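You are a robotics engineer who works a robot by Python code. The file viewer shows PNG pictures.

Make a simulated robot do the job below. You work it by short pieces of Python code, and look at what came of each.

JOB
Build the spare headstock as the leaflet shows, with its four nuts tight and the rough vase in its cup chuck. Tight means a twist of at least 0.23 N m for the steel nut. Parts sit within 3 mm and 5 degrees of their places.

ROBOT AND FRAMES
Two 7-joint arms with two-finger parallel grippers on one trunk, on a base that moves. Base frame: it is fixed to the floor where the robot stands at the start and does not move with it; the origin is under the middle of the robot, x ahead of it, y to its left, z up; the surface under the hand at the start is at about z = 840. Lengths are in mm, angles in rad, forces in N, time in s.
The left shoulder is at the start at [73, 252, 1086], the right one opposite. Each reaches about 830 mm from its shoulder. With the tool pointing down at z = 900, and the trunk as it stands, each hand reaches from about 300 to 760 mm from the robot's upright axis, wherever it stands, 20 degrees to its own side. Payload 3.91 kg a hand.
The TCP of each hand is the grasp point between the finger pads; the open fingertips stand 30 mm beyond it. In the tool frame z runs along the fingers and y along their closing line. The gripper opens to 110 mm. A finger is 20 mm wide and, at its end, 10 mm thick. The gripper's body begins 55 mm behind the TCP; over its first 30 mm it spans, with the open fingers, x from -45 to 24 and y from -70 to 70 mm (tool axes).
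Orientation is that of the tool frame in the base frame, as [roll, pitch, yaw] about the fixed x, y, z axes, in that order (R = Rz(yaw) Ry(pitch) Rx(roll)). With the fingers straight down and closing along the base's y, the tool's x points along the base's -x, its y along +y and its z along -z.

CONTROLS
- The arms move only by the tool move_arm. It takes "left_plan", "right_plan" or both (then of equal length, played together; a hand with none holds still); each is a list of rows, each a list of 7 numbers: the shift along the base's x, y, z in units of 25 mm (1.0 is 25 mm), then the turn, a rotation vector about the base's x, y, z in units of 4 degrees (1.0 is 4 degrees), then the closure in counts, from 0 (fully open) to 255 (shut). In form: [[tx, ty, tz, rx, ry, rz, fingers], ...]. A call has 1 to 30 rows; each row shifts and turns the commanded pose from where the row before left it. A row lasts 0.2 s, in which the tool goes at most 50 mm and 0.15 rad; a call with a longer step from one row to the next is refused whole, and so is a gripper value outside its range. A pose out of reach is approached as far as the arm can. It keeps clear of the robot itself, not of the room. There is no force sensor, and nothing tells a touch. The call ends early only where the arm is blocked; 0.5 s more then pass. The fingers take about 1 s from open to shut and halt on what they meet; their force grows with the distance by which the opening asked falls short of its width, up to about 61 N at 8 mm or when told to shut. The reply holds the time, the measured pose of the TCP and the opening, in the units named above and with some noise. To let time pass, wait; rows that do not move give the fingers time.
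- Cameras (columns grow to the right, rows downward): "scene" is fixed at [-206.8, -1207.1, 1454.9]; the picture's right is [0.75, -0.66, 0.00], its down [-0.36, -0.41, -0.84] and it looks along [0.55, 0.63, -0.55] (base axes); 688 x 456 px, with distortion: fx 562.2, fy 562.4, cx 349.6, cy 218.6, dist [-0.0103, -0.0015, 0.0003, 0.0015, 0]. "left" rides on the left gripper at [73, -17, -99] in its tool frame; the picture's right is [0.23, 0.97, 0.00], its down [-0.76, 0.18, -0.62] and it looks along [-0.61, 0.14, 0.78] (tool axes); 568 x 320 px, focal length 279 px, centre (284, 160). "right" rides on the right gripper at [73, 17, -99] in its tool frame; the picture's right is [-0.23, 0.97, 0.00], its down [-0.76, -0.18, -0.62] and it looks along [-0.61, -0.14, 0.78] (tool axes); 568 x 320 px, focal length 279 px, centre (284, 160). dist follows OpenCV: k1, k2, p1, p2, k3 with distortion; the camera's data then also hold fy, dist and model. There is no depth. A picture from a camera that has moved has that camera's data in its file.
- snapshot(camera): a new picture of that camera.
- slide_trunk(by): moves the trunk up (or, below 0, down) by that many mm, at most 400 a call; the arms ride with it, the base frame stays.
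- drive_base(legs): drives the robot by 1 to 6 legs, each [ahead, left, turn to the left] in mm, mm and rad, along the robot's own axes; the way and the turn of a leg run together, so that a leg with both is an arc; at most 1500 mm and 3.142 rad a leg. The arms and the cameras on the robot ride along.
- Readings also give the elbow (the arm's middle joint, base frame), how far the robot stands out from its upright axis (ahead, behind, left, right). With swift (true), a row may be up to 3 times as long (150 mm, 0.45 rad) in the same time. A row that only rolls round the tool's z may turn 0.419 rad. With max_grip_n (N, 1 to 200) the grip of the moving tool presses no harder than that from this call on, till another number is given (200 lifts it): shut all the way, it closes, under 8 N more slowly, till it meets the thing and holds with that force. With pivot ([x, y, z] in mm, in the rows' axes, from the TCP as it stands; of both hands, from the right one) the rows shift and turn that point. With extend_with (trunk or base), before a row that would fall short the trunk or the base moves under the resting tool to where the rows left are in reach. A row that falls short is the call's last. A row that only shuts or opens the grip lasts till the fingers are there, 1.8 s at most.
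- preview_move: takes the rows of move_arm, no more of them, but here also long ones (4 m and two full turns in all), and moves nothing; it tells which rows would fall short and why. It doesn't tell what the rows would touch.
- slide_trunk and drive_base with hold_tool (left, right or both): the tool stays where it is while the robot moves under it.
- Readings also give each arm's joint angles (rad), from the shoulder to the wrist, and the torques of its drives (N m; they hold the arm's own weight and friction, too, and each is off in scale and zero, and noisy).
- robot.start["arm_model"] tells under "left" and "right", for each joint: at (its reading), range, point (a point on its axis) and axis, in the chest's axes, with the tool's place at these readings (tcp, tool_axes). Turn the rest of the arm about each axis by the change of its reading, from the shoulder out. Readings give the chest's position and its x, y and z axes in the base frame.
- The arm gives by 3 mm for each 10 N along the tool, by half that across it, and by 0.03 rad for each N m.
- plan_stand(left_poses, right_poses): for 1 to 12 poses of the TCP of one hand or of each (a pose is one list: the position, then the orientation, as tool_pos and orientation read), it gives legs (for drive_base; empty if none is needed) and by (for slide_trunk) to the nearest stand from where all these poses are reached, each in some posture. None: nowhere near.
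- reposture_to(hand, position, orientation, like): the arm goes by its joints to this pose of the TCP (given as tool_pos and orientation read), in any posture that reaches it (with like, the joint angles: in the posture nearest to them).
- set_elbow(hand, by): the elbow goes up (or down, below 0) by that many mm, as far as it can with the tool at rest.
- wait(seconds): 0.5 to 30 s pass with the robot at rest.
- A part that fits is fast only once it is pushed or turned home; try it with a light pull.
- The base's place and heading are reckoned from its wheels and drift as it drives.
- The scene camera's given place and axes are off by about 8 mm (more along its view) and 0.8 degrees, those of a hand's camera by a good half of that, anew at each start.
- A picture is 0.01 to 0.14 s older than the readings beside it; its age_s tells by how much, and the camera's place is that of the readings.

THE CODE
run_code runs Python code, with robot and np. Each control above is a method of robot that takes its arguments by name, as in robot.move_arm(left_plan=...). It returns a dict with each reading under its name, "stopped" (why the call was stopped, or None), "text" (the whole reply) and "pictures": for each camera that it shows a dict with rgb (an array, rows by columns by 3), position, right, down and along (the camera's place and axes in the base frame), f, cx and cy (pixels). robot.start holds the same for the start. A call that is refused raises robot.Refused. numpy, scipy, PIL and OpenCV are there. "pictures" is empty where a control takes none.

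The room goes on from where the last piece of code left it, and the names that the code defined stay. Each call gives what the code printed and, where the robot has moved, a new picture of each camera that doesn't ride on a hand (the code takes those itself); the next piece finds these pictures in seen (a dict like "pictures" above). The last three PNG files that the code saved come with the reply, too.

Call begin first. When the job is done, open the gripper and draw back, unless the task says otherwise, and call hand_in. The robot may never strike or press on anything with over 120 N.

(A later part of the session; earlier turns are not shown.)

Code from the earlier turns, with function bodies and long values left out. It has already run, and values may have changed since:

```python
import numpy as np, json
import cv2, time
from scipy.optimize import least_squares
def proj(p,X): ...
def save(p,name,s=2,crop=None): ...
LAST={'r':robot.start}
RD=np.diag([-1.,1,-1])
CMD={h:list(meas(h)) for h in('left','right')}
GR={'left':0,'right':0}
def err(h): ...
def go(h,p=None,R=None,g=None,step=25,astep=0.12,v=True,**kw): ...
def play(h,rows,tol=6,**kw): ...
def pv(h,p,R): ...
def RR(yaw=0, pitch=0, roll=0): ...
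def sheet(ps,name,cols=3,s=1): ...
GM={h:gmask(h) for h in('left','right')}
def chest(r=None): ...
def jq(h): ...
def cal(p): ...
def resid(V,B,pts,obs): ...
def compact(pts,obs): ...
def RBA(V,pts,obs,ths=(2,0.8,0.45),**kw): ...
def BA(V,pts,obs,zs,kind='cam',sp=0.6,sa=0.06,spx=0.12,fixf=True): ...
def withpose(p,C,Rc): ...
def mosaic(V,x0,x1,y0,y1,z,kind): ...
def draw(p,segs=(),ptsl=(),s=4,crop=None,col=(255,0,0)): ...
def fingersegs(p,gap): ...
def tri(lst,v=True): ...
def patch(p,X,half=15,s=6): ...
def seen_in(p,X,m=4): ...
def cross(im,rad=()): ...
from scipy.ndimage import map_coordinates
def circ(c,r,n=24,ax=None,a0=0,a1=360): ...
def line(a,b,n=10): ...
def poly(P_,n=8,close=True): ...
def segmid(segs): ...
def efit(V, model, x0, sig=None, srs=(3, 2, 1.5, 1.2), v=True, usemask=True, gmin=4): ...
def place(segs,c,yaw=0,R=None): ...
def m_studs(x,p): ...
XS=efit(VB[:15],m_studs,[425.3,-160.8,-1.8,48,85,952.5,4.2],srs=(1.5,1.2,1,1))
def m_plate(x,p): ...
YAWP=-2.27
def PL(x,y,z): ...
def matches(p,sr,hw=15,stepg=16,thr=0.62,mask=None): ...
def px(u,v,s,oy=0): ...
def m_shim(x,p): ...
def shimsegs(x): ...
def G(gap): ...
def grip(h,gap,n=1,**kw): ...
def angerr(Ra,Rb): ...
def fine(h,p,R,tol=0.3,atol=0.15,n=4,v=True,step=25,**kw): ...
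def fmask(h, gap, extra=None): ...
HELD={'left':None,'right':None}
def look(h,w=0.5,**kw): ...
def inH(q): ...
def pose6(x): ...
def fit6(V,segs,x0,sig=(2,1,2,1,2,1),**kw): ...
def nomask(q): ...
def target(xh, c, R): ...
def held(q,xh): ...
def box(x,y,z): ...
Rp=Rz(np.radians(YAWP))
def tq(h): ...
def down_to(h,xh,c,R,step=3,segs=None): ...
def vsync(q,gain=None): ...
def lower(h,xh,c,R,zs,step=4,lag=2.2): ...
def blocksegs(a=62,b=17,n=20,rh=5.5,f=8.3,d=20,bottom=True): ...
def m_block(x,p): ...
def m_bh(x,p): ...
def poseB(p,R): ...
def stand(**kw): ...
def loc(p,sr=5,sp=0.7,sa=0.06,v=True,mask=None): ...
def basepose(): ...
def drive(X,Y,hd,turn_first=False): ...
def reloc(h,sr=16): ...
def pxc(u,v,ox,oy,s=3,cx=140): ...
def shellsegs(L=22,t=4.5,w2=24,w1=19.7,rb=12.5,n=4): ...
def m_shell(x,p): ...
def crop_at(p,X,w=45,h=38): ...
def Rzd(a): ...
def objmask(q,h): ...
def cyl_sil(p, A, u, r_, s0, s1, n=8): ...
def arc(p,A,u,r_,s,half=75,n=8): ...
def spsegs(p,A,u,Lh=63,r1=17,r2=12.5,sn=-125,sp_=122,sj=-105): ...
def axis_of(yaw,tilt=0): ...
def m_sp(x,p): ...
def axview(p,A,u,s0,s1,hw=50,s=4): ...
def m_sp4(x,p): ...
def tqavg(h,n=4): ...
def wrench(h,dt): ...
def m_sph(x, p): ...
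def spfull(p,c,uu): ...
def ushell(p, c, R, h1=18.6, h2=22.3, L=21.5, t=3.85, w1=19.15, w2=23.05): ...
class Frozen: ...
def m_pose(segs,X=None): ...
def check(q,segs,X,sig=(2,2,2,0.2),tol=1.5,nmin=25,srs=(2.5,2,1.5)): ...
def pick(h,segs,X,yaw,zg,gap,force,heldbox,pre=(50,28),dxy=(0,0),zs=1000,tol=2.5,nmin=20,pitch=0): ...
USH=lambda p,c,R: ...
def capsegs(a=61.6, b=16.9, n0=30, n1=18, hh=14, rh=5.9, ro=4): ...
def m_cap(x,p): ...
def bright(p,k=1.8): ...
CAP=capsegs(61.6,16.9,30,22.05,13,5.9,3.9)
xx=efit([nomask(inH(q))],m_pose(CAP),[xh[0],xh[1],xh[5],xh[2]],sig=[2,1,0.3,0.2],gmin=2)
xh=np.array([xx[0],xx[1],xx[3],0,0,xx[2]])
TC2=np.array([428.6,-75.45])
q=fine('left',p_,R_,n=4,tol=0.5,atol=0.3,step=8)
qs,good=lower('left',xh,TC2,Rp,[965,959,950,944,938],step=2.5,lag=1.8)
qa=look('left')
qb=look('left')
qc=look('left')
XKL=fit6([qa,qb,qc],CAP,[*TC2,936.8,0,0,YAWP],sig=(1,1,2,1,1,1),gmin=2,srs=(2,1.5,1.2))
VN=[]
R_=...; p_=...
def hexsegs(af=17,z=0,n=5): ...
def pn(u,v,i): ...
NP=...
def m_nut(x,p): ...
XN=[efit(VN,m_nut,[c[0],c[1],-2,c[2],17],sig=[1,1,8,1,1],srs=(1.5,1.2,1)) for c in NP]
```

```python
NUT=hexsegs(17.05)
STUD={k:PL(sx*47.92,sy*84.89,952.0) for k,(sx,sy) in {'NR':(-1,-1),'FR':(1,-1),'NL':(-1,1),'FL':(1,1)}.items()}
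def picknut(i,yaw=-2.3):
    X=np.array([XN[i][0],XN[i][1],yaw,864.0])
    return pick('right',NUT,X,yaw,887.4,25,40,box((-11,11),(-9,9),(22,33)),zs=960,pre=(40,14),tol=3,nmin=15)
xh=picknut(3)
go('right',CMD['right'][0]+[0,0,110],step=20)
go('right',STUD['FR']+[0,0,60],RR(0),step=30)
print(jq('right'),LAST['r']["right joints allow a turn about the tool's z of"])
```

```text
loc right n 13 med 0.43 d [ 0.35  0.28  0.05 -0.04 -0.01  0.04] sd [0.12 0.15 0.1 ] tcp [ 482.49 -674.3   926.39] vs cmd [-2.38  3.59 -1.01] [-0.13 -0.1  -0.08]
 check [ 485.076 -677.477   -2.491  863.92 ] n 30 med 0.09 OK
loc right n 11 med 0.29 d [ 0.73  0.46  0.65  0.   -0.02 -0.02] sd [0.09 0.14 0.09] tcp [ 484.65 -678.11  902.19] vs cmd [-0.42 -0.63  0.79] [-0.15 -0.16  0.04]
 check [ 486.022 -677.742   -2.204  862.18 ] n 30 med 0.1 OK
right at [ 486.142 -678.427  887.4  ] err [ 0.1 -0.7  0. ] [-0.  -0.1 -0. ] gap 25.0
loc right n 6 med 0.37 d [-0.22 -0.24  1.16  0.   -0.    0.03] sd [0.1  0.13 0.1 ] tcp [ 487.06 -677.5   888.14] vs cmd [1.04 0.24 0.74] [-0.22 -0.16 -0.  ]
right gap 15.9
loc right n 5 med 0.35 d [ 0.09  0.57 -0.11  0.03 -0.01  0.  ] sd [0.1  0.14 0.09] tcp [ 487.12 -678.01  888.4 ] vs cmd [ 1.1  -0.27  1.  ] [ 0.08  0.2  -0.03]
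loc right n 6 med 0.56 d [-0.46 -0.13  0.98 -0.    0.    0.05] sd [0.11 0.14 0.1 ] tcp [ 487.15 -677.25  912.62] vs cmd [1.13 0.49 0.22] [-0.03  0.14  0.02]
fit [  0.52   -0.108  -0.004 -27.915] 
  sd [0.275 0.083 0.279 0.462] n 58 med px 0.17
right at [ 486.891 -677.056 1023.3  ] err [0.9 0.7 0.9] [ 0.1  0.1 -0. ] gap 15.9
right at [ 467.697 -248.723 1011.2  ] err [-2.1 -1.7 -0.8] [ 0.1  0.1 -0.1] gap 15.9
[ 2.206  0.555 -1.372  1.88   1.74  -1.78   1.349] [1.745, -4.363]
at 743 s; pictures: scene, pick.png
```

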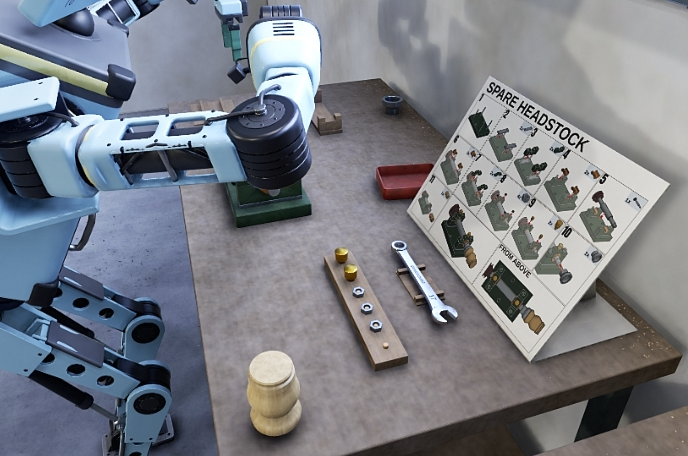

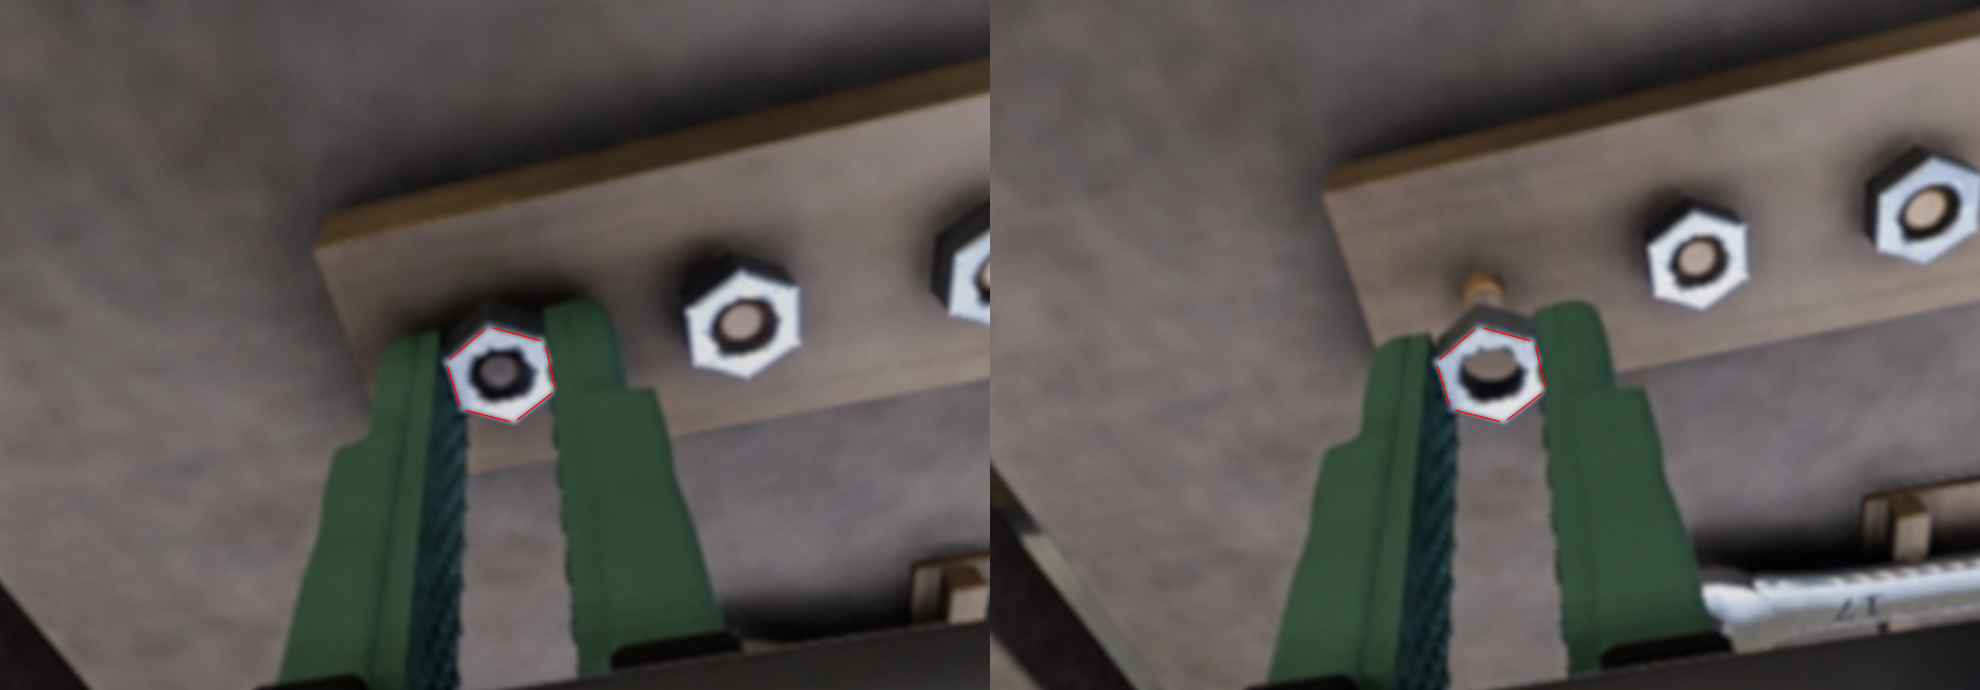

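```python
def efit(V,model,x0,sig=None,srs=(3,2,1.5,1.2),v=True,usemask=True,gmin=4):
    x=np.array(x0,float); x0=x.copy(); sig=np.full(len(x),20.) if sig is None else np.array(sig,float); nx=len(x)
    ims=[cv2.GaussianBlur(p['rgb'].astype(np.float32),(0,0),0.5) for p in V]
    def L(z):
        o=np.empty((3,len(z))); o[0]=np.log1p(z); o[1]=1/(1+z); o[2]=0; o[0,-nx:]=z[-nx:]; o[1,-nx:]=1; return o
    for sr in srs:
        O=[]
        for p,im in zip(V,ims):
            M,D=segmid(model(x,p)); uv=proj(p,M); t=proj(p,M+D*0.01)-uv; t/=np.linalg.norm(t,axis=1,keepdims=True)+1e-12; n=np.c_[-t[:,1],t[:,0]]
            H_,W_=im.shape[:2]; okk=(uv[:,0]>4)&(uv[:,0]<W_-5)&(uv[:,1]>4)&(uv[:,1]<H_-5)
            mk=p.get('mask',GM.get(p['cam'])) if usemask else None
            if mk is not None: okk[okk]=mk[uv[okk,1].astype(int),uv[okk,0].astype(int)]>0
            ss=np.arange(-sr-.5,sr+.51,0.125); q=uv[:,None]+ss[None,:,None]*n[:,None]
            pr=np.stack([map_coordinates(im[...,c],[q[...,1],q[...,0]],order=3,mode='nearest') for c in range(3)],-1)
            g=np.linalg.norm(pr[:,8:]-pr[:,:-8],axis=2)/np.sqrt(3); sc=ss[4:-4]
            k=g.argmax(1); gm=g.max(1); okk&=(k>0)&(k<len(sc)-1)&(gm>gmin)
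            O.append((okk,uv+sc[k][:,None]*n,n,np.sqrt(np.minimum(gm/20,1))))
        def f(x):
            r=[]
            for p,(okk,e_,n,w) in zip(V,O):
                M,_=segmid(model(x,p)); r.append((((proj(p,M)-e_)*n).sum(1)*w)[okk]/0.3)
            return np.r_[np.concatenate(r),(x-x0)/sig]
        s=least_squares(f,x,loss=L,x_scale=np.minimum(sig,1),max_nfev=60); x=s.x
    sd=np.sqrt(np.diag(np.linalg.pinv(s.jac.T@s.jac))); EF['n']=len(s.fun)-nx; EF['med']=np.median(abs(s.fun[:-nx]))*.3 if EF['n'] else 9; EF['sd']=sd
    if v: print('fit',x,'\n  sd',sd,'n',EF['n'],'med px',round(float(EF['med']),2))
    return x
EF={}
q=look('right'); vsync(q)
xx=efit([nomask(inH(q))],m_nut,[-1.8,0.4,0,-24.3,17],sig=[2,1,0.5,0.02,1])
xh=np.array([xx[0],xx[1],xx[3],0,0,0])
def yawof(h): H=CMD[h][1]@RD; return np.degrees(np.arctan2(H[1,0],H[0,0]))
def spin(h,dyaw,dz=0,piv=(0,0),astep=0.145,g=None,**kw):
    # turn about the upright through the hand point piv (hand axes), with a rise dz
    n=max(1,int(np.ceil(abs(np.radians(dyaw))/astep))); p,R=CMD[h]; H=R@RD; c=p+H@np.array([piv[0],piv[1],0]); rows=[]; prev=p
    for i in range(1,n+1):
        pp=c+Rzd(dyaw*i/n)@(p-c)+[0,0,dz*i/n]; rows.append(list((pp-prev)/25)+[0,0,dyaw/n/4,GR[h] if g is None else g]); prev=pp
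    return play(h,rows,**kw)
spin('right',220); print(jq('right'),err('right'))
for p_,R_ in [([560,-90,1000],RR(-70,25)),([520,-70,1000],RR(-60,30)),([480,-60,1010],RR(-65,30))]:
    print(pv('left',p_,R_)[:150])
```

```text
loc right n 192 med 0.16 d [-0.03 -0.66 -0.62 -0.02  0.02  0.07] sd [0.09 0.09 0.06] tcp [ 468.81 -248.17 1011.88] vs cmd [-1.01 -1.1  -0.12] [0.17 0.06 0.04]
fit [ -1.511   0.324  -0.132 -24.3    16.68 ] 
  sd [0.05  0.051 0.434 0.02  0.071] n 30 med px 0.17
[ 2.229  0.553 -1.395  1.876  1.749 -1.768 -2.494] (array([0.281, 0.077, 0.162]), array([ 0.04 , -0.084, -0.113]))
left hand would fall short: row 6 (row 6: joint 7 at its end (1 is at the shoulder); short by 42.0 mm and 0.175 rad; another posture of the arm reache
every row is in reach
every row is in reach
at 750 s; pictures: scene
```

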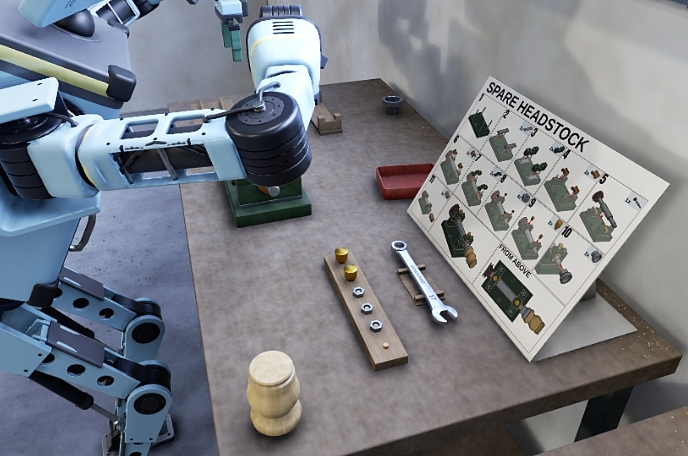

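```python
def nut_target(h,xh,S_,ztop,yaw): return target(xh,[S_[0],S_[1],ztop],Rzd(yaw))
S_=STUD['FR']
p_,R_=nut_target('right',xh,S_,975,220); q=fine('right',p_,R_,n=1,step=10)
p_,R_=nut_target('right',xh,S_,963.5,220); q=fine('right',p_,R_,n=5,tol=0.35,atol=0.3,step=5)
t0_=tqavg('right'); qs=[q]
for z in(961,959.5,958,956.5):
    q=down_to('right',xh,[S_[0],S_[1],z],Rzd(220),step=1.5); qs.append(q); w=wrench('right',tqavg('right',2)-t0_)
    print('   nut top',held(q,xh)[0]-[S_[0],S_[1],0],'load',w.round(2))
    if w[2]>3.5: break
sheet([draw(q,[circ(S_,4.25)],s=5,crop=(230,70,350,190)) for q in qs],'a.png',3)
```

```text
fine right n 100 sd [0.12 0.1  0.08] err [ 0.38 -0.36  0.55] [ 0.07 -0.18 -0.15] read [-0.2 -0.8  0.4]
 fine right n 94 sd [0.11 0.1  0.08] err [0.61 0.69 0.09] [ 0.12 -0.22 -0.13] read [ 0.9 -0.9 -0.7]
 fine right n 92 sd [0.12 0.1  0.08] err [-0.55  0.07 -0.03] [ 0.09 -0.17 -0.15] read [-0.6 -1.2 -0.3]
 fine right n 90 sd [0.12 0.1  0.09] err [-0.11 -0.1  -0.33] [0.26 0.37 0.34] read [-0.2 -1.2 -0.4]
 fine right n 92 sd [0.12 0.1  0.09] err [-0.07  0.95  1.  ] [-0.05  0.07  0.01] read [-0.1 -0.4  1. ]
 fine right n 96 sd [0.12 0.1  0.08] err [-0.25  0.02 -0.21] [-0.09  0.13 -0.02] read [-0.3 -1.7 -1. ]
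n 89 err [-0.2   0.02 -0.49] [-0.09  0.16 -0.03] read [-0.2 -1.  -0.9] tq [16.65  0.07  8.22 -0.56  0.05  0.06 -0.03] gap 15.9
   nut top [ -0.267  -0.021 960.508] load [-0.19 -0.49  0.11  0.1  -0.05 -0.01]
n 88 err [-0.21 -0.01  0.19] [-0.05  0.11 -0.04] read [-0.9  0.1  0.3] tq [16.64  0.    8.39 -0.36  0.08  0.08 -0.01] gap 15.9
   nut top [ -0.255  -0.032 959.686] load [ 0.4  -0.04  0.14  0.01  0.07 -0.03]
n 90 err [-0.35 -0.03 -0.32] [-0.09  0.1  -0.01] read [0.6 0.2 0. ] tq [16.29 -0.12  8.44 -0.47  0.05  0.13 -0.02] gap 15.9
   nut top [ -0.394  -0.067 957.678] load [-0.27 -0.44 -0.23  0.04 -0.04 -0.  ]
n 94 err [ 0.07 -0.32  0.32] [-0.08  0.24  0.  ] read [-0.4 -0.9 -0.4] tq [16.51  0.5   8.41 -0.98 -0.45  0.18  0.02] gap 15.9
   nut top [ -0.032  -0.357 956.815] load [-2.14  0.17  0.27 -0.05  0.13 -0.01]
at 766 s; pictures: scene, a.png
```

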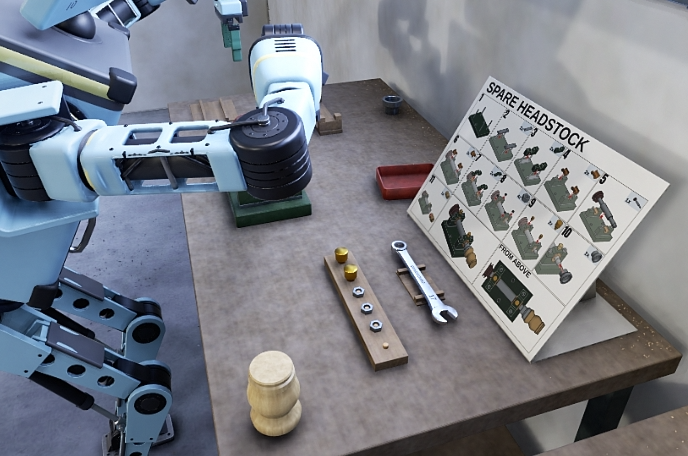

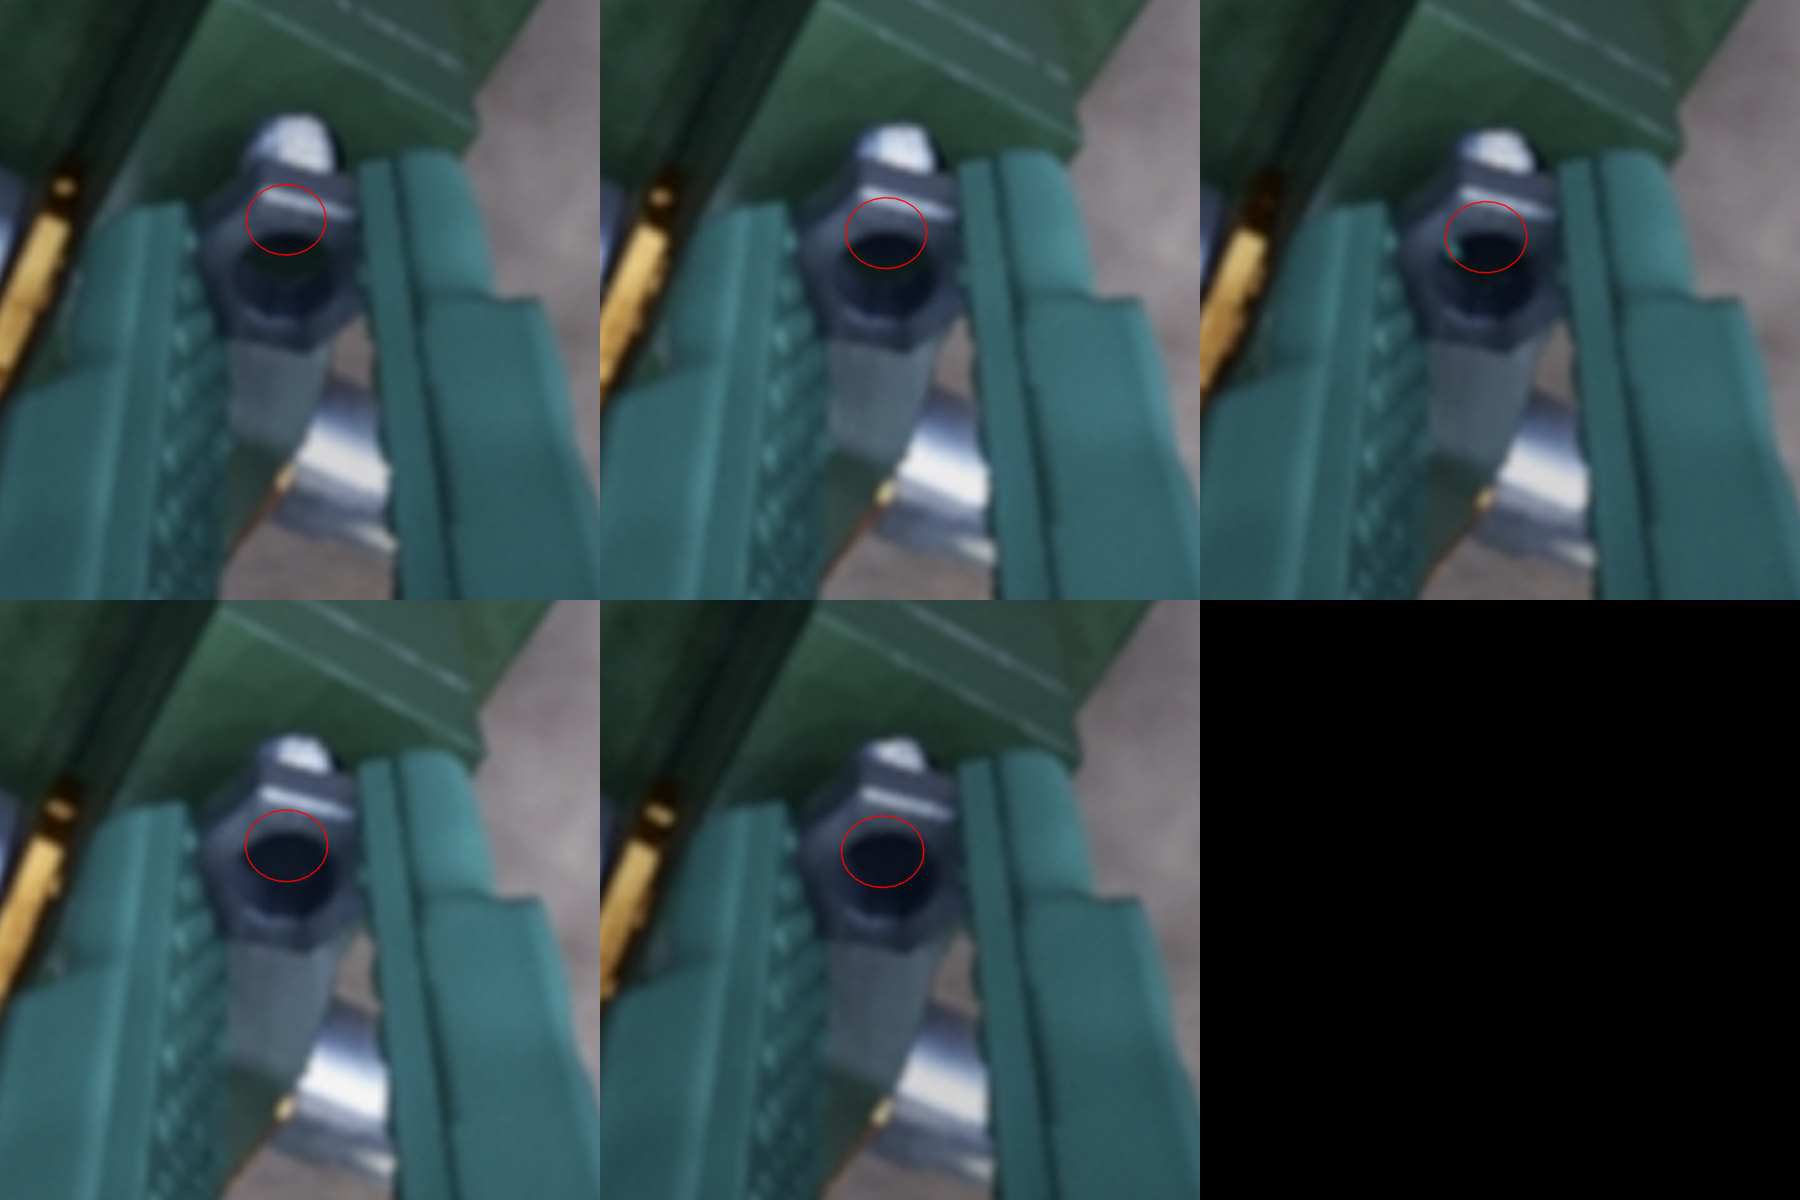

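```python
for z in(955.3,954.1,953):
    q=down_to('right',xh,[S_[0]-0.2,S_[1],z],Rzd(220),step=1.5); qs.append(q); w=wrench('right',tqavg('right',2)-t0_)
    print('   nut top',held(q,xh)[0]-[S_[0],S_[1],0],'load',w.round(2))
    if w[2]>3: break
sheet([draw(q,[circ(S_,4.25)],s=5,crop=(230,70,350,190)) for q in qs[-3:]],'a.png',3)
```

```text
n 86 err [ 0.19 -0.45  0.3 ] [-0.11  0.16 -0.01] read [-0.1 -1.4 -0.6] tq [16.35  0.14  8.51 -0.65 -0.06  0.13 -0.01] gap 15.9
   nut top [ -0.073  -0.492 955.596] load [ 0.46 -0.19  0.25  0.03  0.15  0.04]
n 87 err [-0.21 -0.48  0.69] [-0.05  0.    0.01] read [ 1.1 -1.8 -0.4] tq [16.55 -0.07  8.45 -0.4   0.05  0.08 -0.01] gap 15.9
   nut top [ -0.411  -0.502 954.787] load [ 0.49  0.1  -0.06 -0.01  0.09 -0.  ]
n 88 err [ 0.02 -0.48  0.12] [-0.09  0.11 -0.01] read [-0.  -1.7 -0.1] tq [16.39 -0.08  8.47 -0.34  0.03  0.09  0.  ] gap 15.9
   nut top [ -0.222  -0.514 953.118] load [ 0.51 -0.38  0.13  0.07  0.12 -0.02]
at 772 s; pictures: scene, a.png
```

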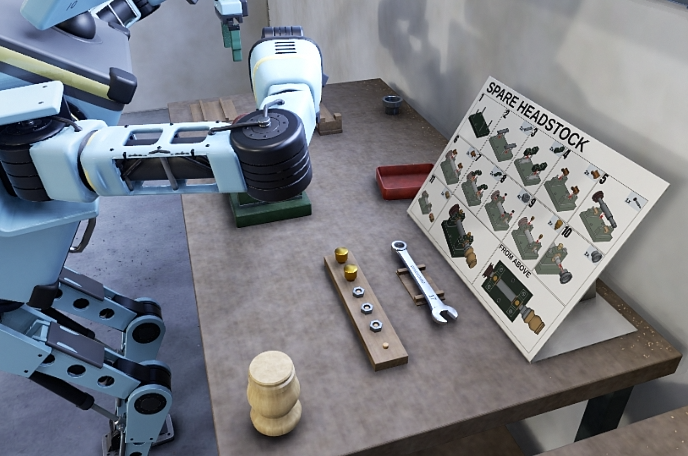

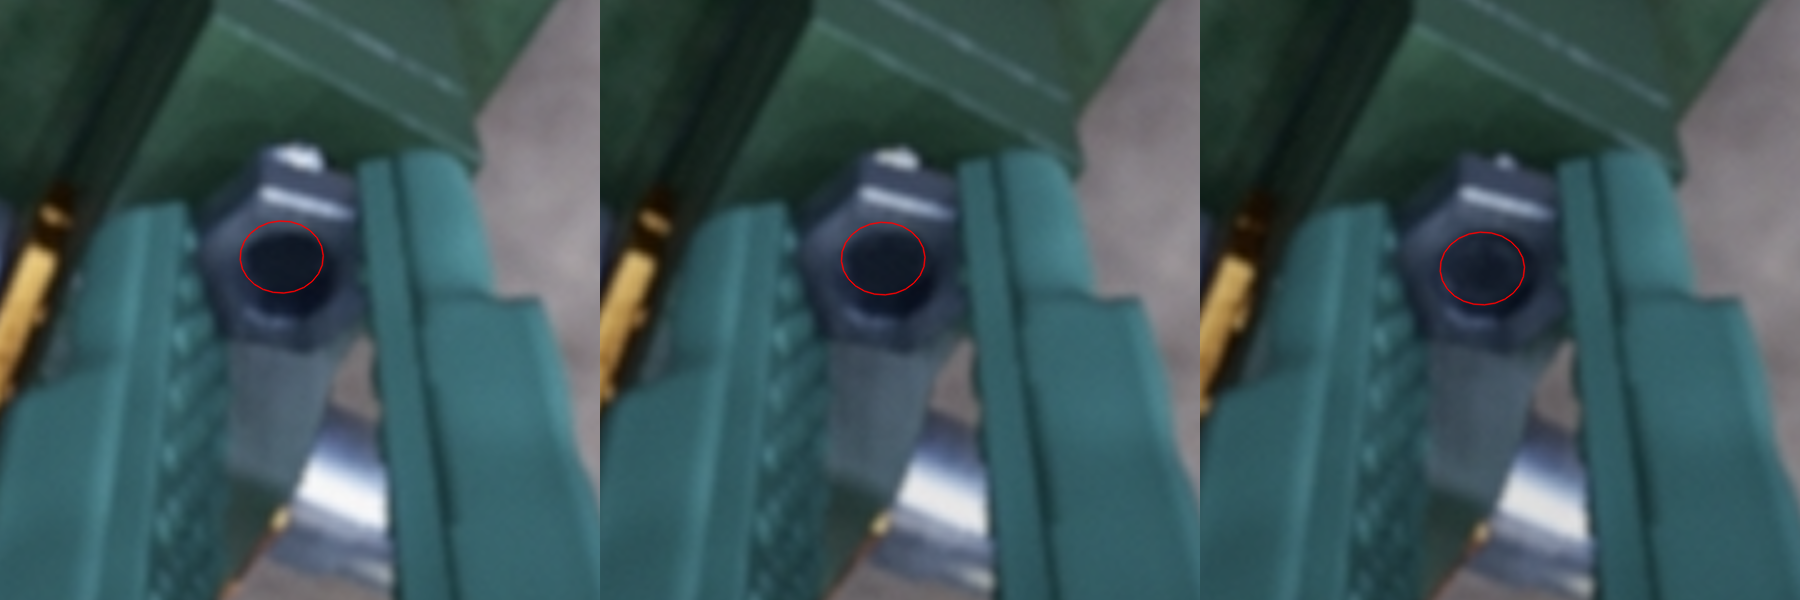

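```python
for z in(951.8,950.6,949.4,948.4):
    q=down_to('right',xh,[S_[0]-0.1,S_[1]+0.2,z],Rzd(220),step=1.5); qs.append(q); w=wrench('right',tqavg('right',2)-t0_)
    print('   nut top',held(q,xh)[0]-[S_[0],S_[1],0],'load',w.round(2))
    if w[2]>3: break
sheet([draw(q,[circ(S_,4.25)],s=5,crop=(230,70,350,190)) for q in qs[-3:]],'a.png',3)
```

```text
n 86 err [ 0.02 -0.43  0.43] [-0.16  0.27  0.06] read [-0.2 -1.   0.3] tq [16.61 -0.23  8.72 -1.13 -0.57  0.44  0.02] gap 15.9
   nut top [ -0.195  -0.302 952.227] load [-3.   -0.83  0.66 -0.07  0.14  0.  ]
n 85 err [-0.35 -0.62 -0.55] [-0.09  0.32  0.07] read [-0.7 -1.8 -0.7] tq [16.9   0.04  8.72 -1.33 -0.72  0.26 -0.01] gap 15.9
   nut top [ -0.586  -0.455 950.044] load [-3.13 -0.2   0.32 -0.    0.16  0.01]
n 85 err [-0.4  -0.58  0.71] [-0.12  0.29  0.05] read [-0.7 -1.8  0.5] tq [16.03 -0.36  7.93 -0.98 -0.59  0.61  0.03] gap 15.9
   nut top [ -0.62   -0.432 950.099] load [-1.9  -1.16  3.   -0.18  0.38 -0.  ]
at 778 s; pictures: scene, a.png
```

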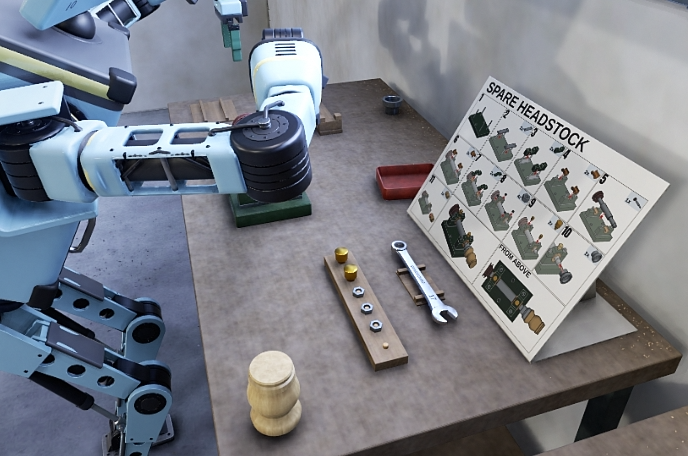

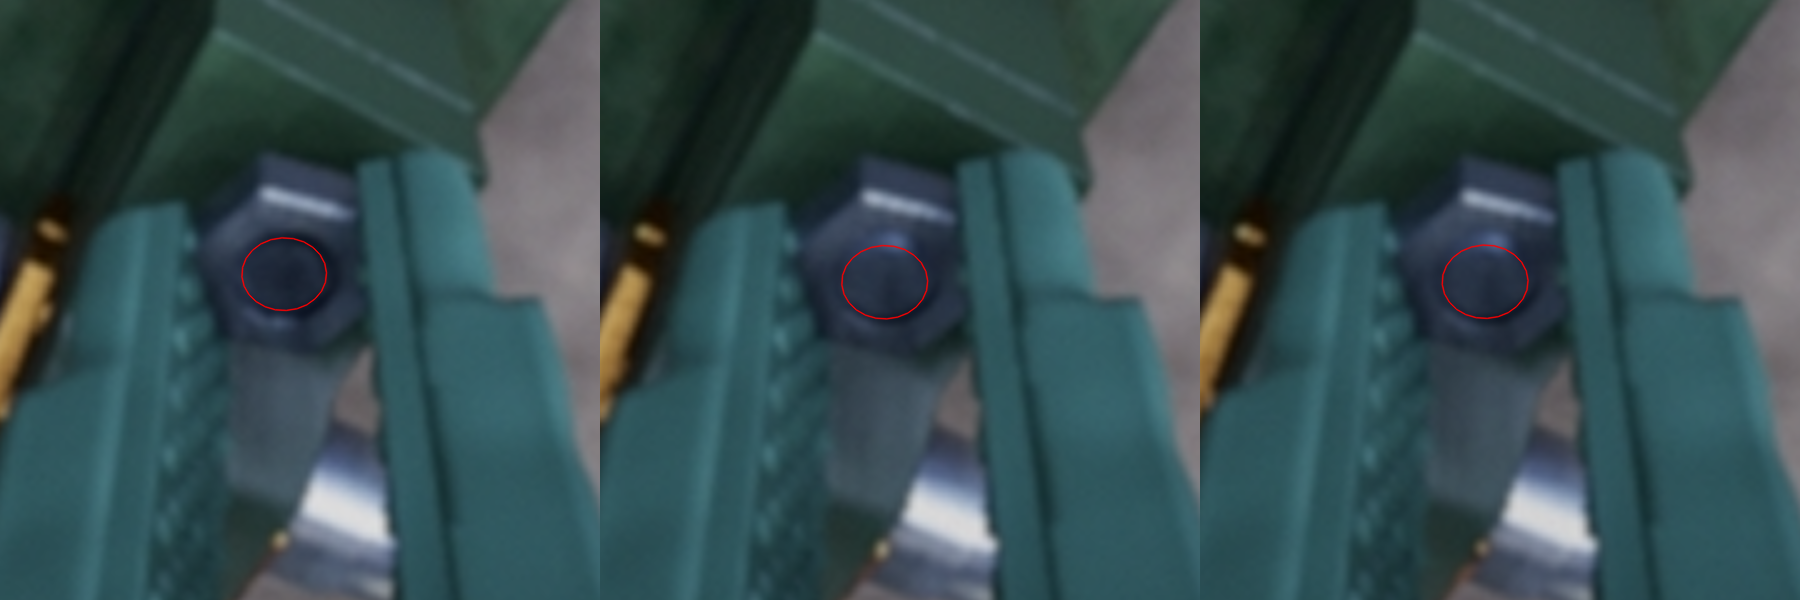

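```python
CMD['right'][0]+=[0.3,0,0]   # shift the aim 0.3 mm toward the robot at the next move
piv=(xh[0],xh[1])
def status(h,S_,xh=None,t0=None,n=1):
    T_=tqavg(h,n); q=look(h,w=0,v=False); w=wrench(h,T_-t0) if t0 is not None else None
    c=held(q,xh)[0] if xh is not None else q['t']
    print('  yaw %.1f'%yawof(h),'n',q['n'],'pt',(c-[S_[0],S_[1],0]).round(2),'lag',(q['t']-CMD[h][0]).round(2),angerr(q['Rt'],CMD[h][1]).round(2),'t7 %.3f'%T_[6],'gap',q['gap'],'load',None if w is None else w.round(2)); return q
p_,R_=nut_target('right',xh,S_+[-0.1,0.2,0],949.2,220); go('right',p_,R_,v=False)
qs=[]
for i in range(3):
    spin('right',-40,-0.17,piv,astep=0.1); qs.append(status('right',S_,xh,t0_,2))
go('right',CMD['right'][0]+[0,0,2.5],step=1,v=False); qs.append(status('right',S_,xh,t0_,2))
go('right',CMD['right'][0]+[0,0,-2.3],step=1,v=False); qs.append(status('right',S_,xh,t0_,2))
sheet([draw(q,[circ(S_,4.25)],s=4,crop=(210,60,370,190)) for q in qs],'a.png',3)
```

```text
yaw 180.0 n 94 pt [ -0.59  -0.03 950.03] lag [-0.43 -0.17  1.  ] [-0.15  0.14 -0.23] t7 -0.005 gap 15.9 load [-1.04 -2.67  2.82 -0.06  0.03  0.01]
  yaw 140.0 n 139 pt [ -0.35   0.6  949.73] lag [-0.16  0.39  0.88] [0.02 0.24 0.24] t7 -0.005 gap 15.9 load [-2.1   0.78  3.33 -0.03  0.1   0.01]
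  yaw 100.0 n 80 pt [ -0.17   0.74 949.46] lag [0.   0.41 0.78] [0.32 0.18 0.14] t7 -0.005 gap 15.9 load [-2.74  0.41  2.77  0.11 -0.04  0.  ]
  yaw 100.0 n 76 pt [ -0.14   0.67 949.5 ] lag [ 0.05  0.33 -1.68] [0.34 0.23 0.16] t7 -0.015 gap 15.9 load [-3.07  1.41 -3.12  0.09 -0.12 -0.01]
  yaw 100.0 n 77 pt [ -0.01   0.72 949.46] lag [0.18 0.37 0.58] [0.34 0.22 0.16] t7 -0.005 gap 15.9 load [-2.13  1.05  3.11 -0.01  0.12  0.01]
at 790 s; pictures: scene, a.png
```

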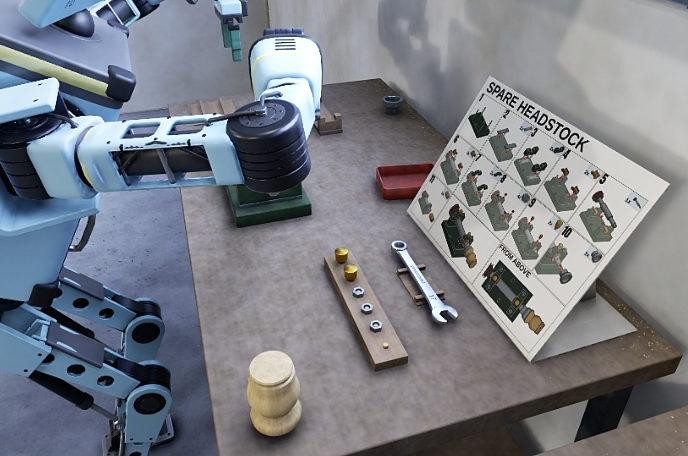

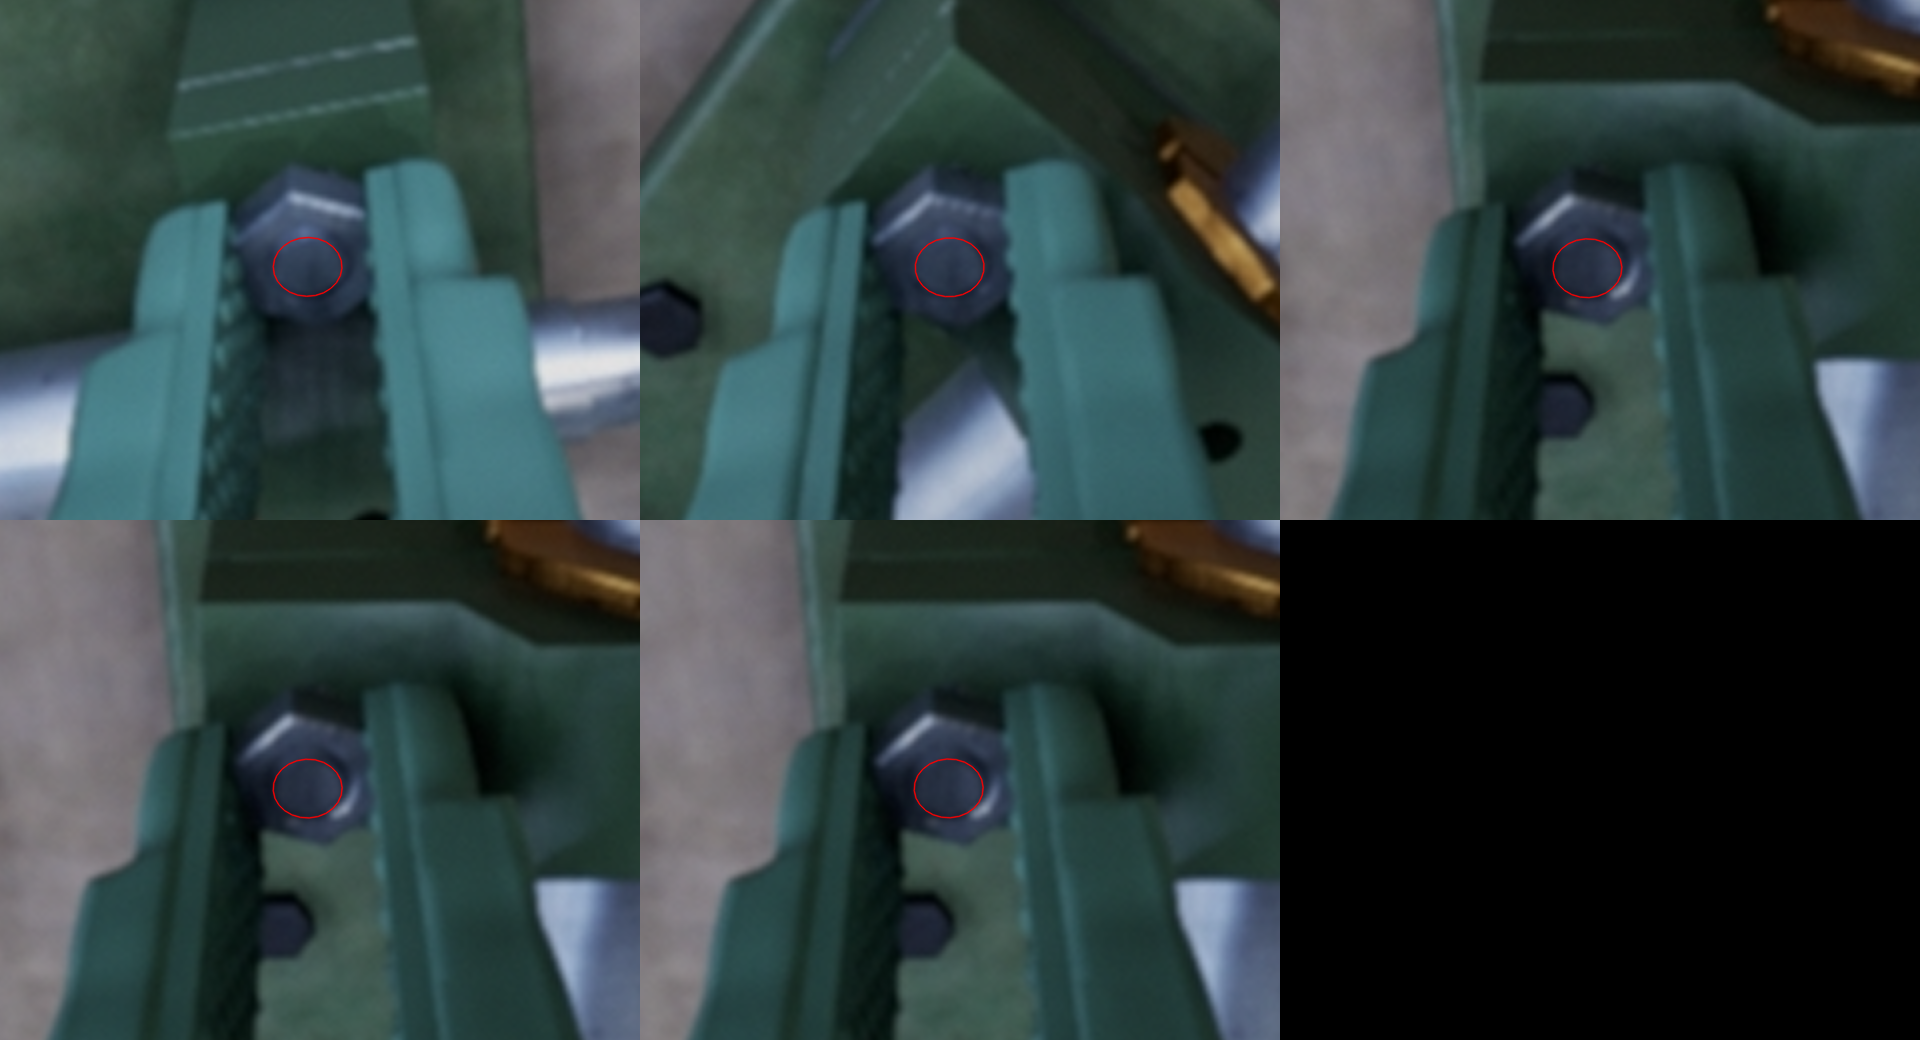

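```python
spin('right',-66,-0.28,piv,astep=0.12); status('right',S_,xh,t0_)
spin('right',-66.27,-0.28,piv,astep=0.12); q=status('right',S_,xh,t0_)
HELD['right']=[box((-12,12),(-11,11),(15,33))]
def centre(h,S_,ztcp,yaw,n=3):
    p_,R_=target(np.array([0,0.33,0,0,0,0]),[S_[0],S_[1],ztcp],Rzd(yaw)); return fine(h,p_,R_,n=n,tol=0.5,atol=0.35,step=3)
def nutfit(q,S_,z,yaw):
    x=efit([nomask(q)],m_nut,[S_[0],S_[1],yaw,z,16.7],sig=[0.15,0.15,10,2,0.05],srs=(2,1.5,1.2),gmin=2,v=False); print('  nut z %.2f yaw %.1f n %d med %.2f'%(x[3],x[2],EF['n'],EF['med'])); return x
def rundown(h,S_,nmax,y0=YAWP,F=12,sub=3):
    # starts open at y0-30 with the nut's flats square to the hand; returns True when the nut resists
    for k in range(nmax):
        spin(h,60,0,(0,0.33),astep=0.145)
        r=play(h,[[0,0,0,0,0,0,255]],max_grip_n=F); g0=r[h+'_finger_gap']; log=[]
        for j in range(sub):
            r=spin(h,-60/sub,0,(0,0.33),astep=0.12); t=tq(h)[6]; g=r[h+'_finger_gap']; log.append((t,g))
            if abs(t)>0.11 or g>g0+0.6:
                print(' stroke',k,'g0',g0,[(float(a),b) for a,b in log],'RESIST at yaw',yawof(h)); return True
        print(' stroke',k,'g0',g0,[(float(a),b) for a,b in log])
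        play(h,[[0,0,0,0,0,0,G(23.5)]])
    return False
grip('right',23.5)
q=centre('right',S_,972,YAWP-30)
x=nutfit(q,S_,949,YAWP-30)
rundown('right',S_,4)
q2=status('right',S_); x2=nutfit(q2,S_,948,YAWP-30)
sheet([draw(bright(p,1.4),m_nut(xx,0),s=5,crop=(210,60,370,190)) for p,xx in((q,x),(q2,x2))],'a.png',2)
```

```text
yaw 34.0 n 31 pt [  0.6   -0.1  949.45] lag [ 0.71 -0.38  0.84] [0.18 0.01 0.04] t7 -0.080 gap 15.9 load [-1.53 -0.78 -0.6   0.11 -0.33 -0.07]
  yaw -32.3 n 143 pt [  0.58  -0.49 948.97] lag [ 0.58 -0.72  0.65] [ 0.08 -0.23 -0.22] t7 0.010 gap 15.9 load [-0.17  1.91  0.23  0.09 -0.39  0.02]
right gap 23.0
 fine right n 145 sd [0.11 0.06 0.05] err [ 0.39 -2.02  1.26] [ 0.1  -0.2   0.28] read [ 0.1 -2.9  1.1]
 fine right n 142 sd [0.1  0.06 0.05] err [0.14 0.3  0.22] [ 0.09 -0.22  0.28] read [-0.8 -0.1  0.4]
  nut z 950.17 yaw -32.7 n 30 med 0.11
 stroke 0 g0 16.4 [(0.06, 16.4), (0.02, 16.6), (0.01, 16.6)]
 stroke 1 g0 16.9 [(0.02, 16.9), (0.01, 16.9), (-0.05, 16.9)]
 stroke 2 g0 16.5 [(-0.02, 16.5), (0.02, 16.5), (0.04, 16.5)]
 stroke 3 g0 16.4 [(0.05, 16.4), (0.03, 16.4), (0.02, 16.4)]
  yaw -32.2 n 142 pt [  0.38  -0.58 971.65] lag [ 0.48 -0.45 -0.47] [ 0.01  0.18 -0.42] t7 -0.010 gap 23.7 load None
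  nut z 949.26 yaw -32.6 n 30 med 0.15
at 826 s; pictures: scene, a.png
```

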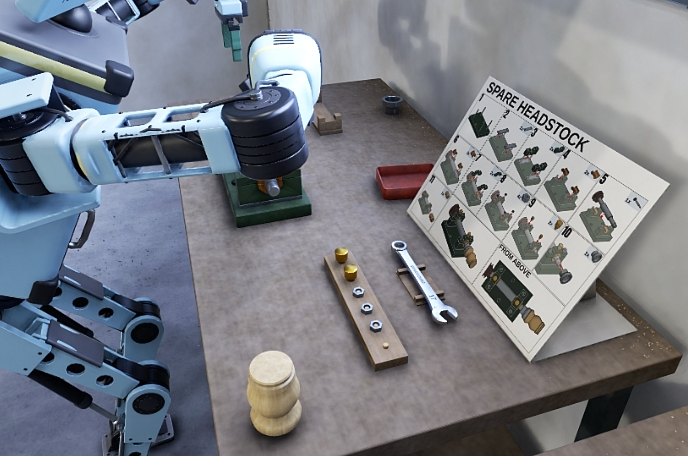

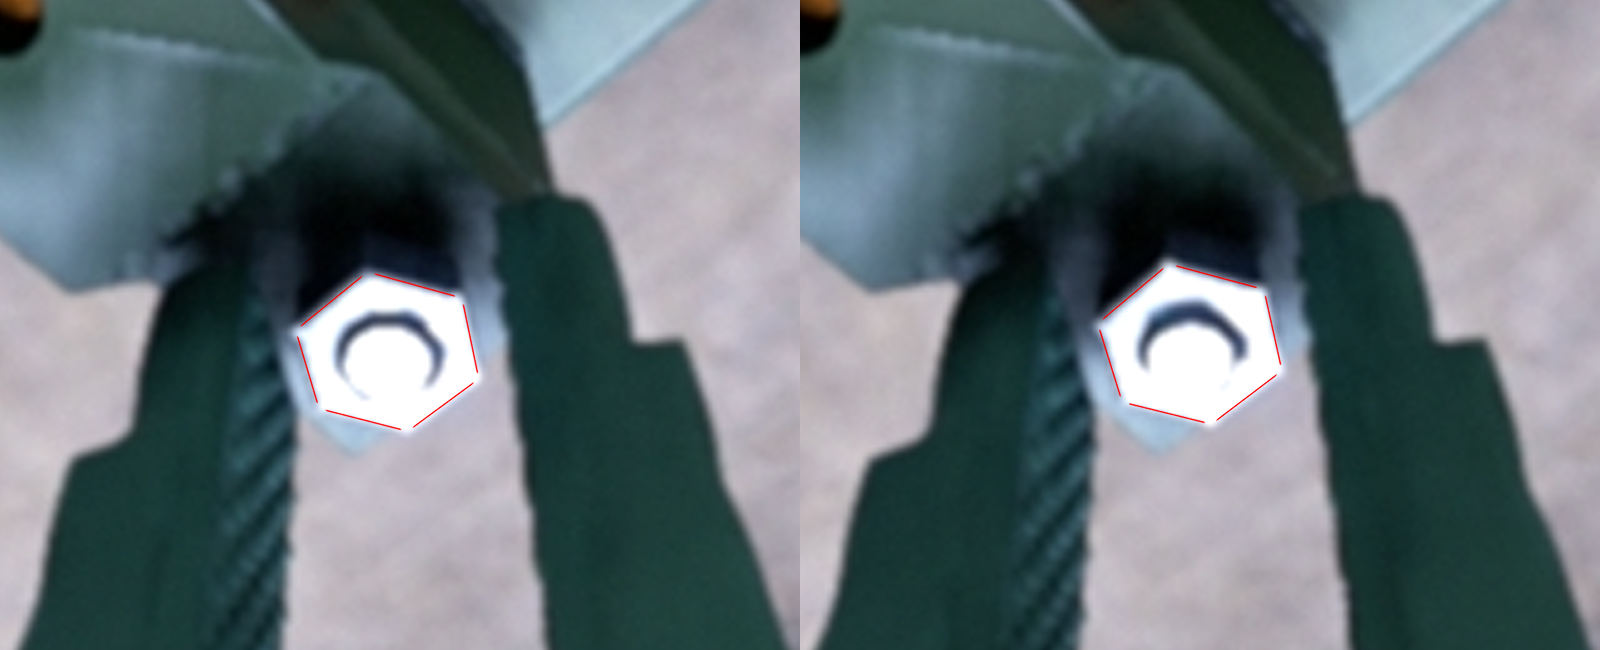

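```python
import inspect
print(STUD, YAWP)
q=look('right'); print(q['t'], yawof('right') if 'yawof' in globals() else None)
save(q['rgb'],'a.png') if False else None
from PIL import Image
Image.fromarray(q['rgb']).resize((1136,640),Image.LANCZOS).save('a.png')
```

```text
{'NR': array([ 374.055, -243.275,  952.   ]), 'FR': array([ 469.82 , -247.071,  952.   ]), 'NL': array([380.78 , -73.629, 952.   ]), 'FL': array([476.545, -77.425, 952.   ])} -2.27
loc right n 142 med 0.16 d [ 0.58  0.31  0.16 -0.11  0.01  0.15] sd [0.1  0.06 0.05] tcp [ 470.17 -247.65  971.65] vs cmd [ 0.46 -0.45 -0.46] [ 0.01  0.17 -0.42]
[ 470.171 -247.647  971.647] -32.1594711155379
at 827 s; pictures: scene, a.png
```

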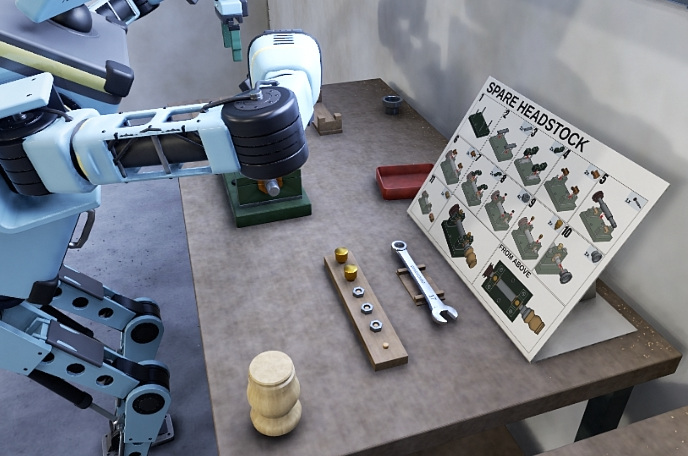

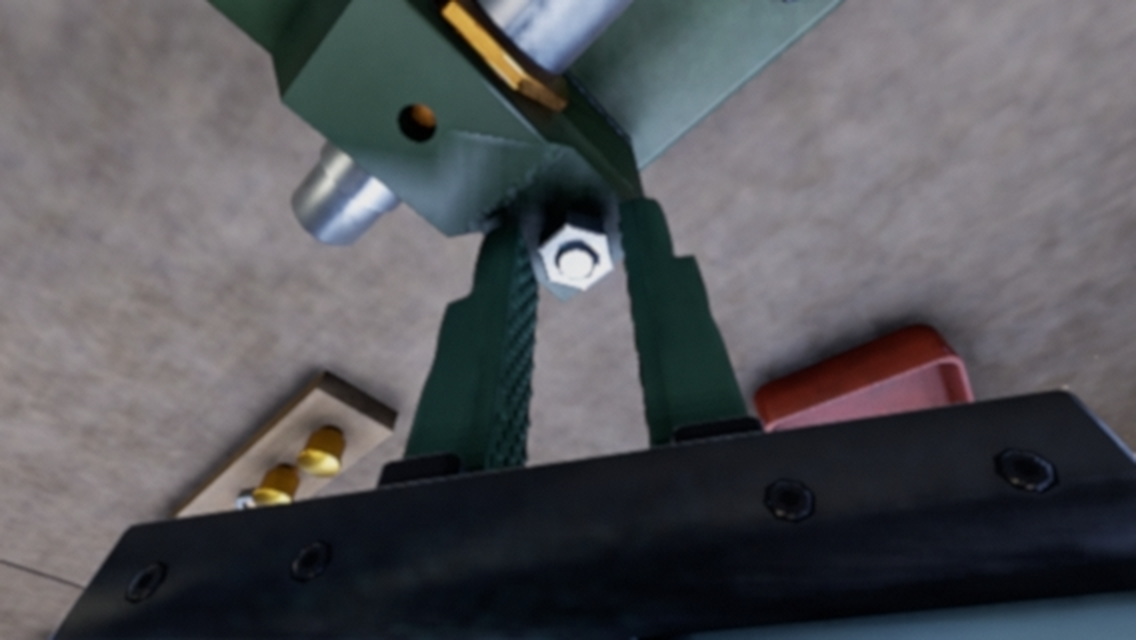

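```python
for y in (-32,-15,-50):
    x=nutfit(q,STUD['FR'],949.2,y)
```

```text
  nut z 949.23 yaw -32.8 n 30 med 0.15
  nut z 949.24 yaw -33.3 n 30 med 0.11
  nut z 949.23 yaw -32.4 n 30 med 0.13
at 827 s; pictures: none, as the robot has not moved
```

```python
S_=STUD['FR']
im1=draw(q,m_nut(x,q),s=8,crop=crop_at(q,[S_[0],S_[1],949]))
centre('right',S_,971.5,YAWP-30)
res=rundown('right',S_,6)
q=status('right',S_); x=nutfit(q,S_,948,yawof('right'))
im2=draw(q,m_nut(x,q),s=8,crop=crop_at(q,[S_[0],S_[1],949]))
save(np.hstack([im1,im2]),'a.png',1)
```

```text
fine right n 140 sd [0.1  0.06 0.05] err [ 0.55 -0.28  0.14] [ 0.04  0.09 -0.32] read [-1.  -0.  -0.7]
 fine right n 144 sd [0.1  0.06 0.05] err [-0.41  0.05  0.21] [ 0.06  0.08 -0.29] read [-1.8  0.3 -0.7]
 stroke 0 g0 16.6 [(0.02, 16.6), (0.01, 16.6), (0.03, 16.6)]
 stroke 1 g0 16.4 [(0.03, 16.4), (0.03, 16.4), (-0.04, 16.4)]
 stroke 2 g0 16.7 [(-0.05, 16.7), (-0.01, 16.7), (0.04, 16.7)]
 stroke 3 g0 16.4 [(-0.03, 16.4), (-0.05, 16.4), (0.05, 16.4)]
 stroke 4 g0 16.5 [(-0.01, 16.5), (0.02, 16.5), (0.03, 16.5)]
 stroke 5 g0 16.5 [(0.03, 16.5), (0.04, 16.5), (0.04, 16.5)]
  yaw -32.4 n 139 pt [ -0.27   0.84 970.44] lag [ 0.1   1.09 -1.17] [-0.32 -0.11  0.  ] t7 -0.020 gap 23.6 load None
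  nut z 947.60 yaw -32.6 n 30 med 0.11
at 869 s; pictures: scene, a.png
```

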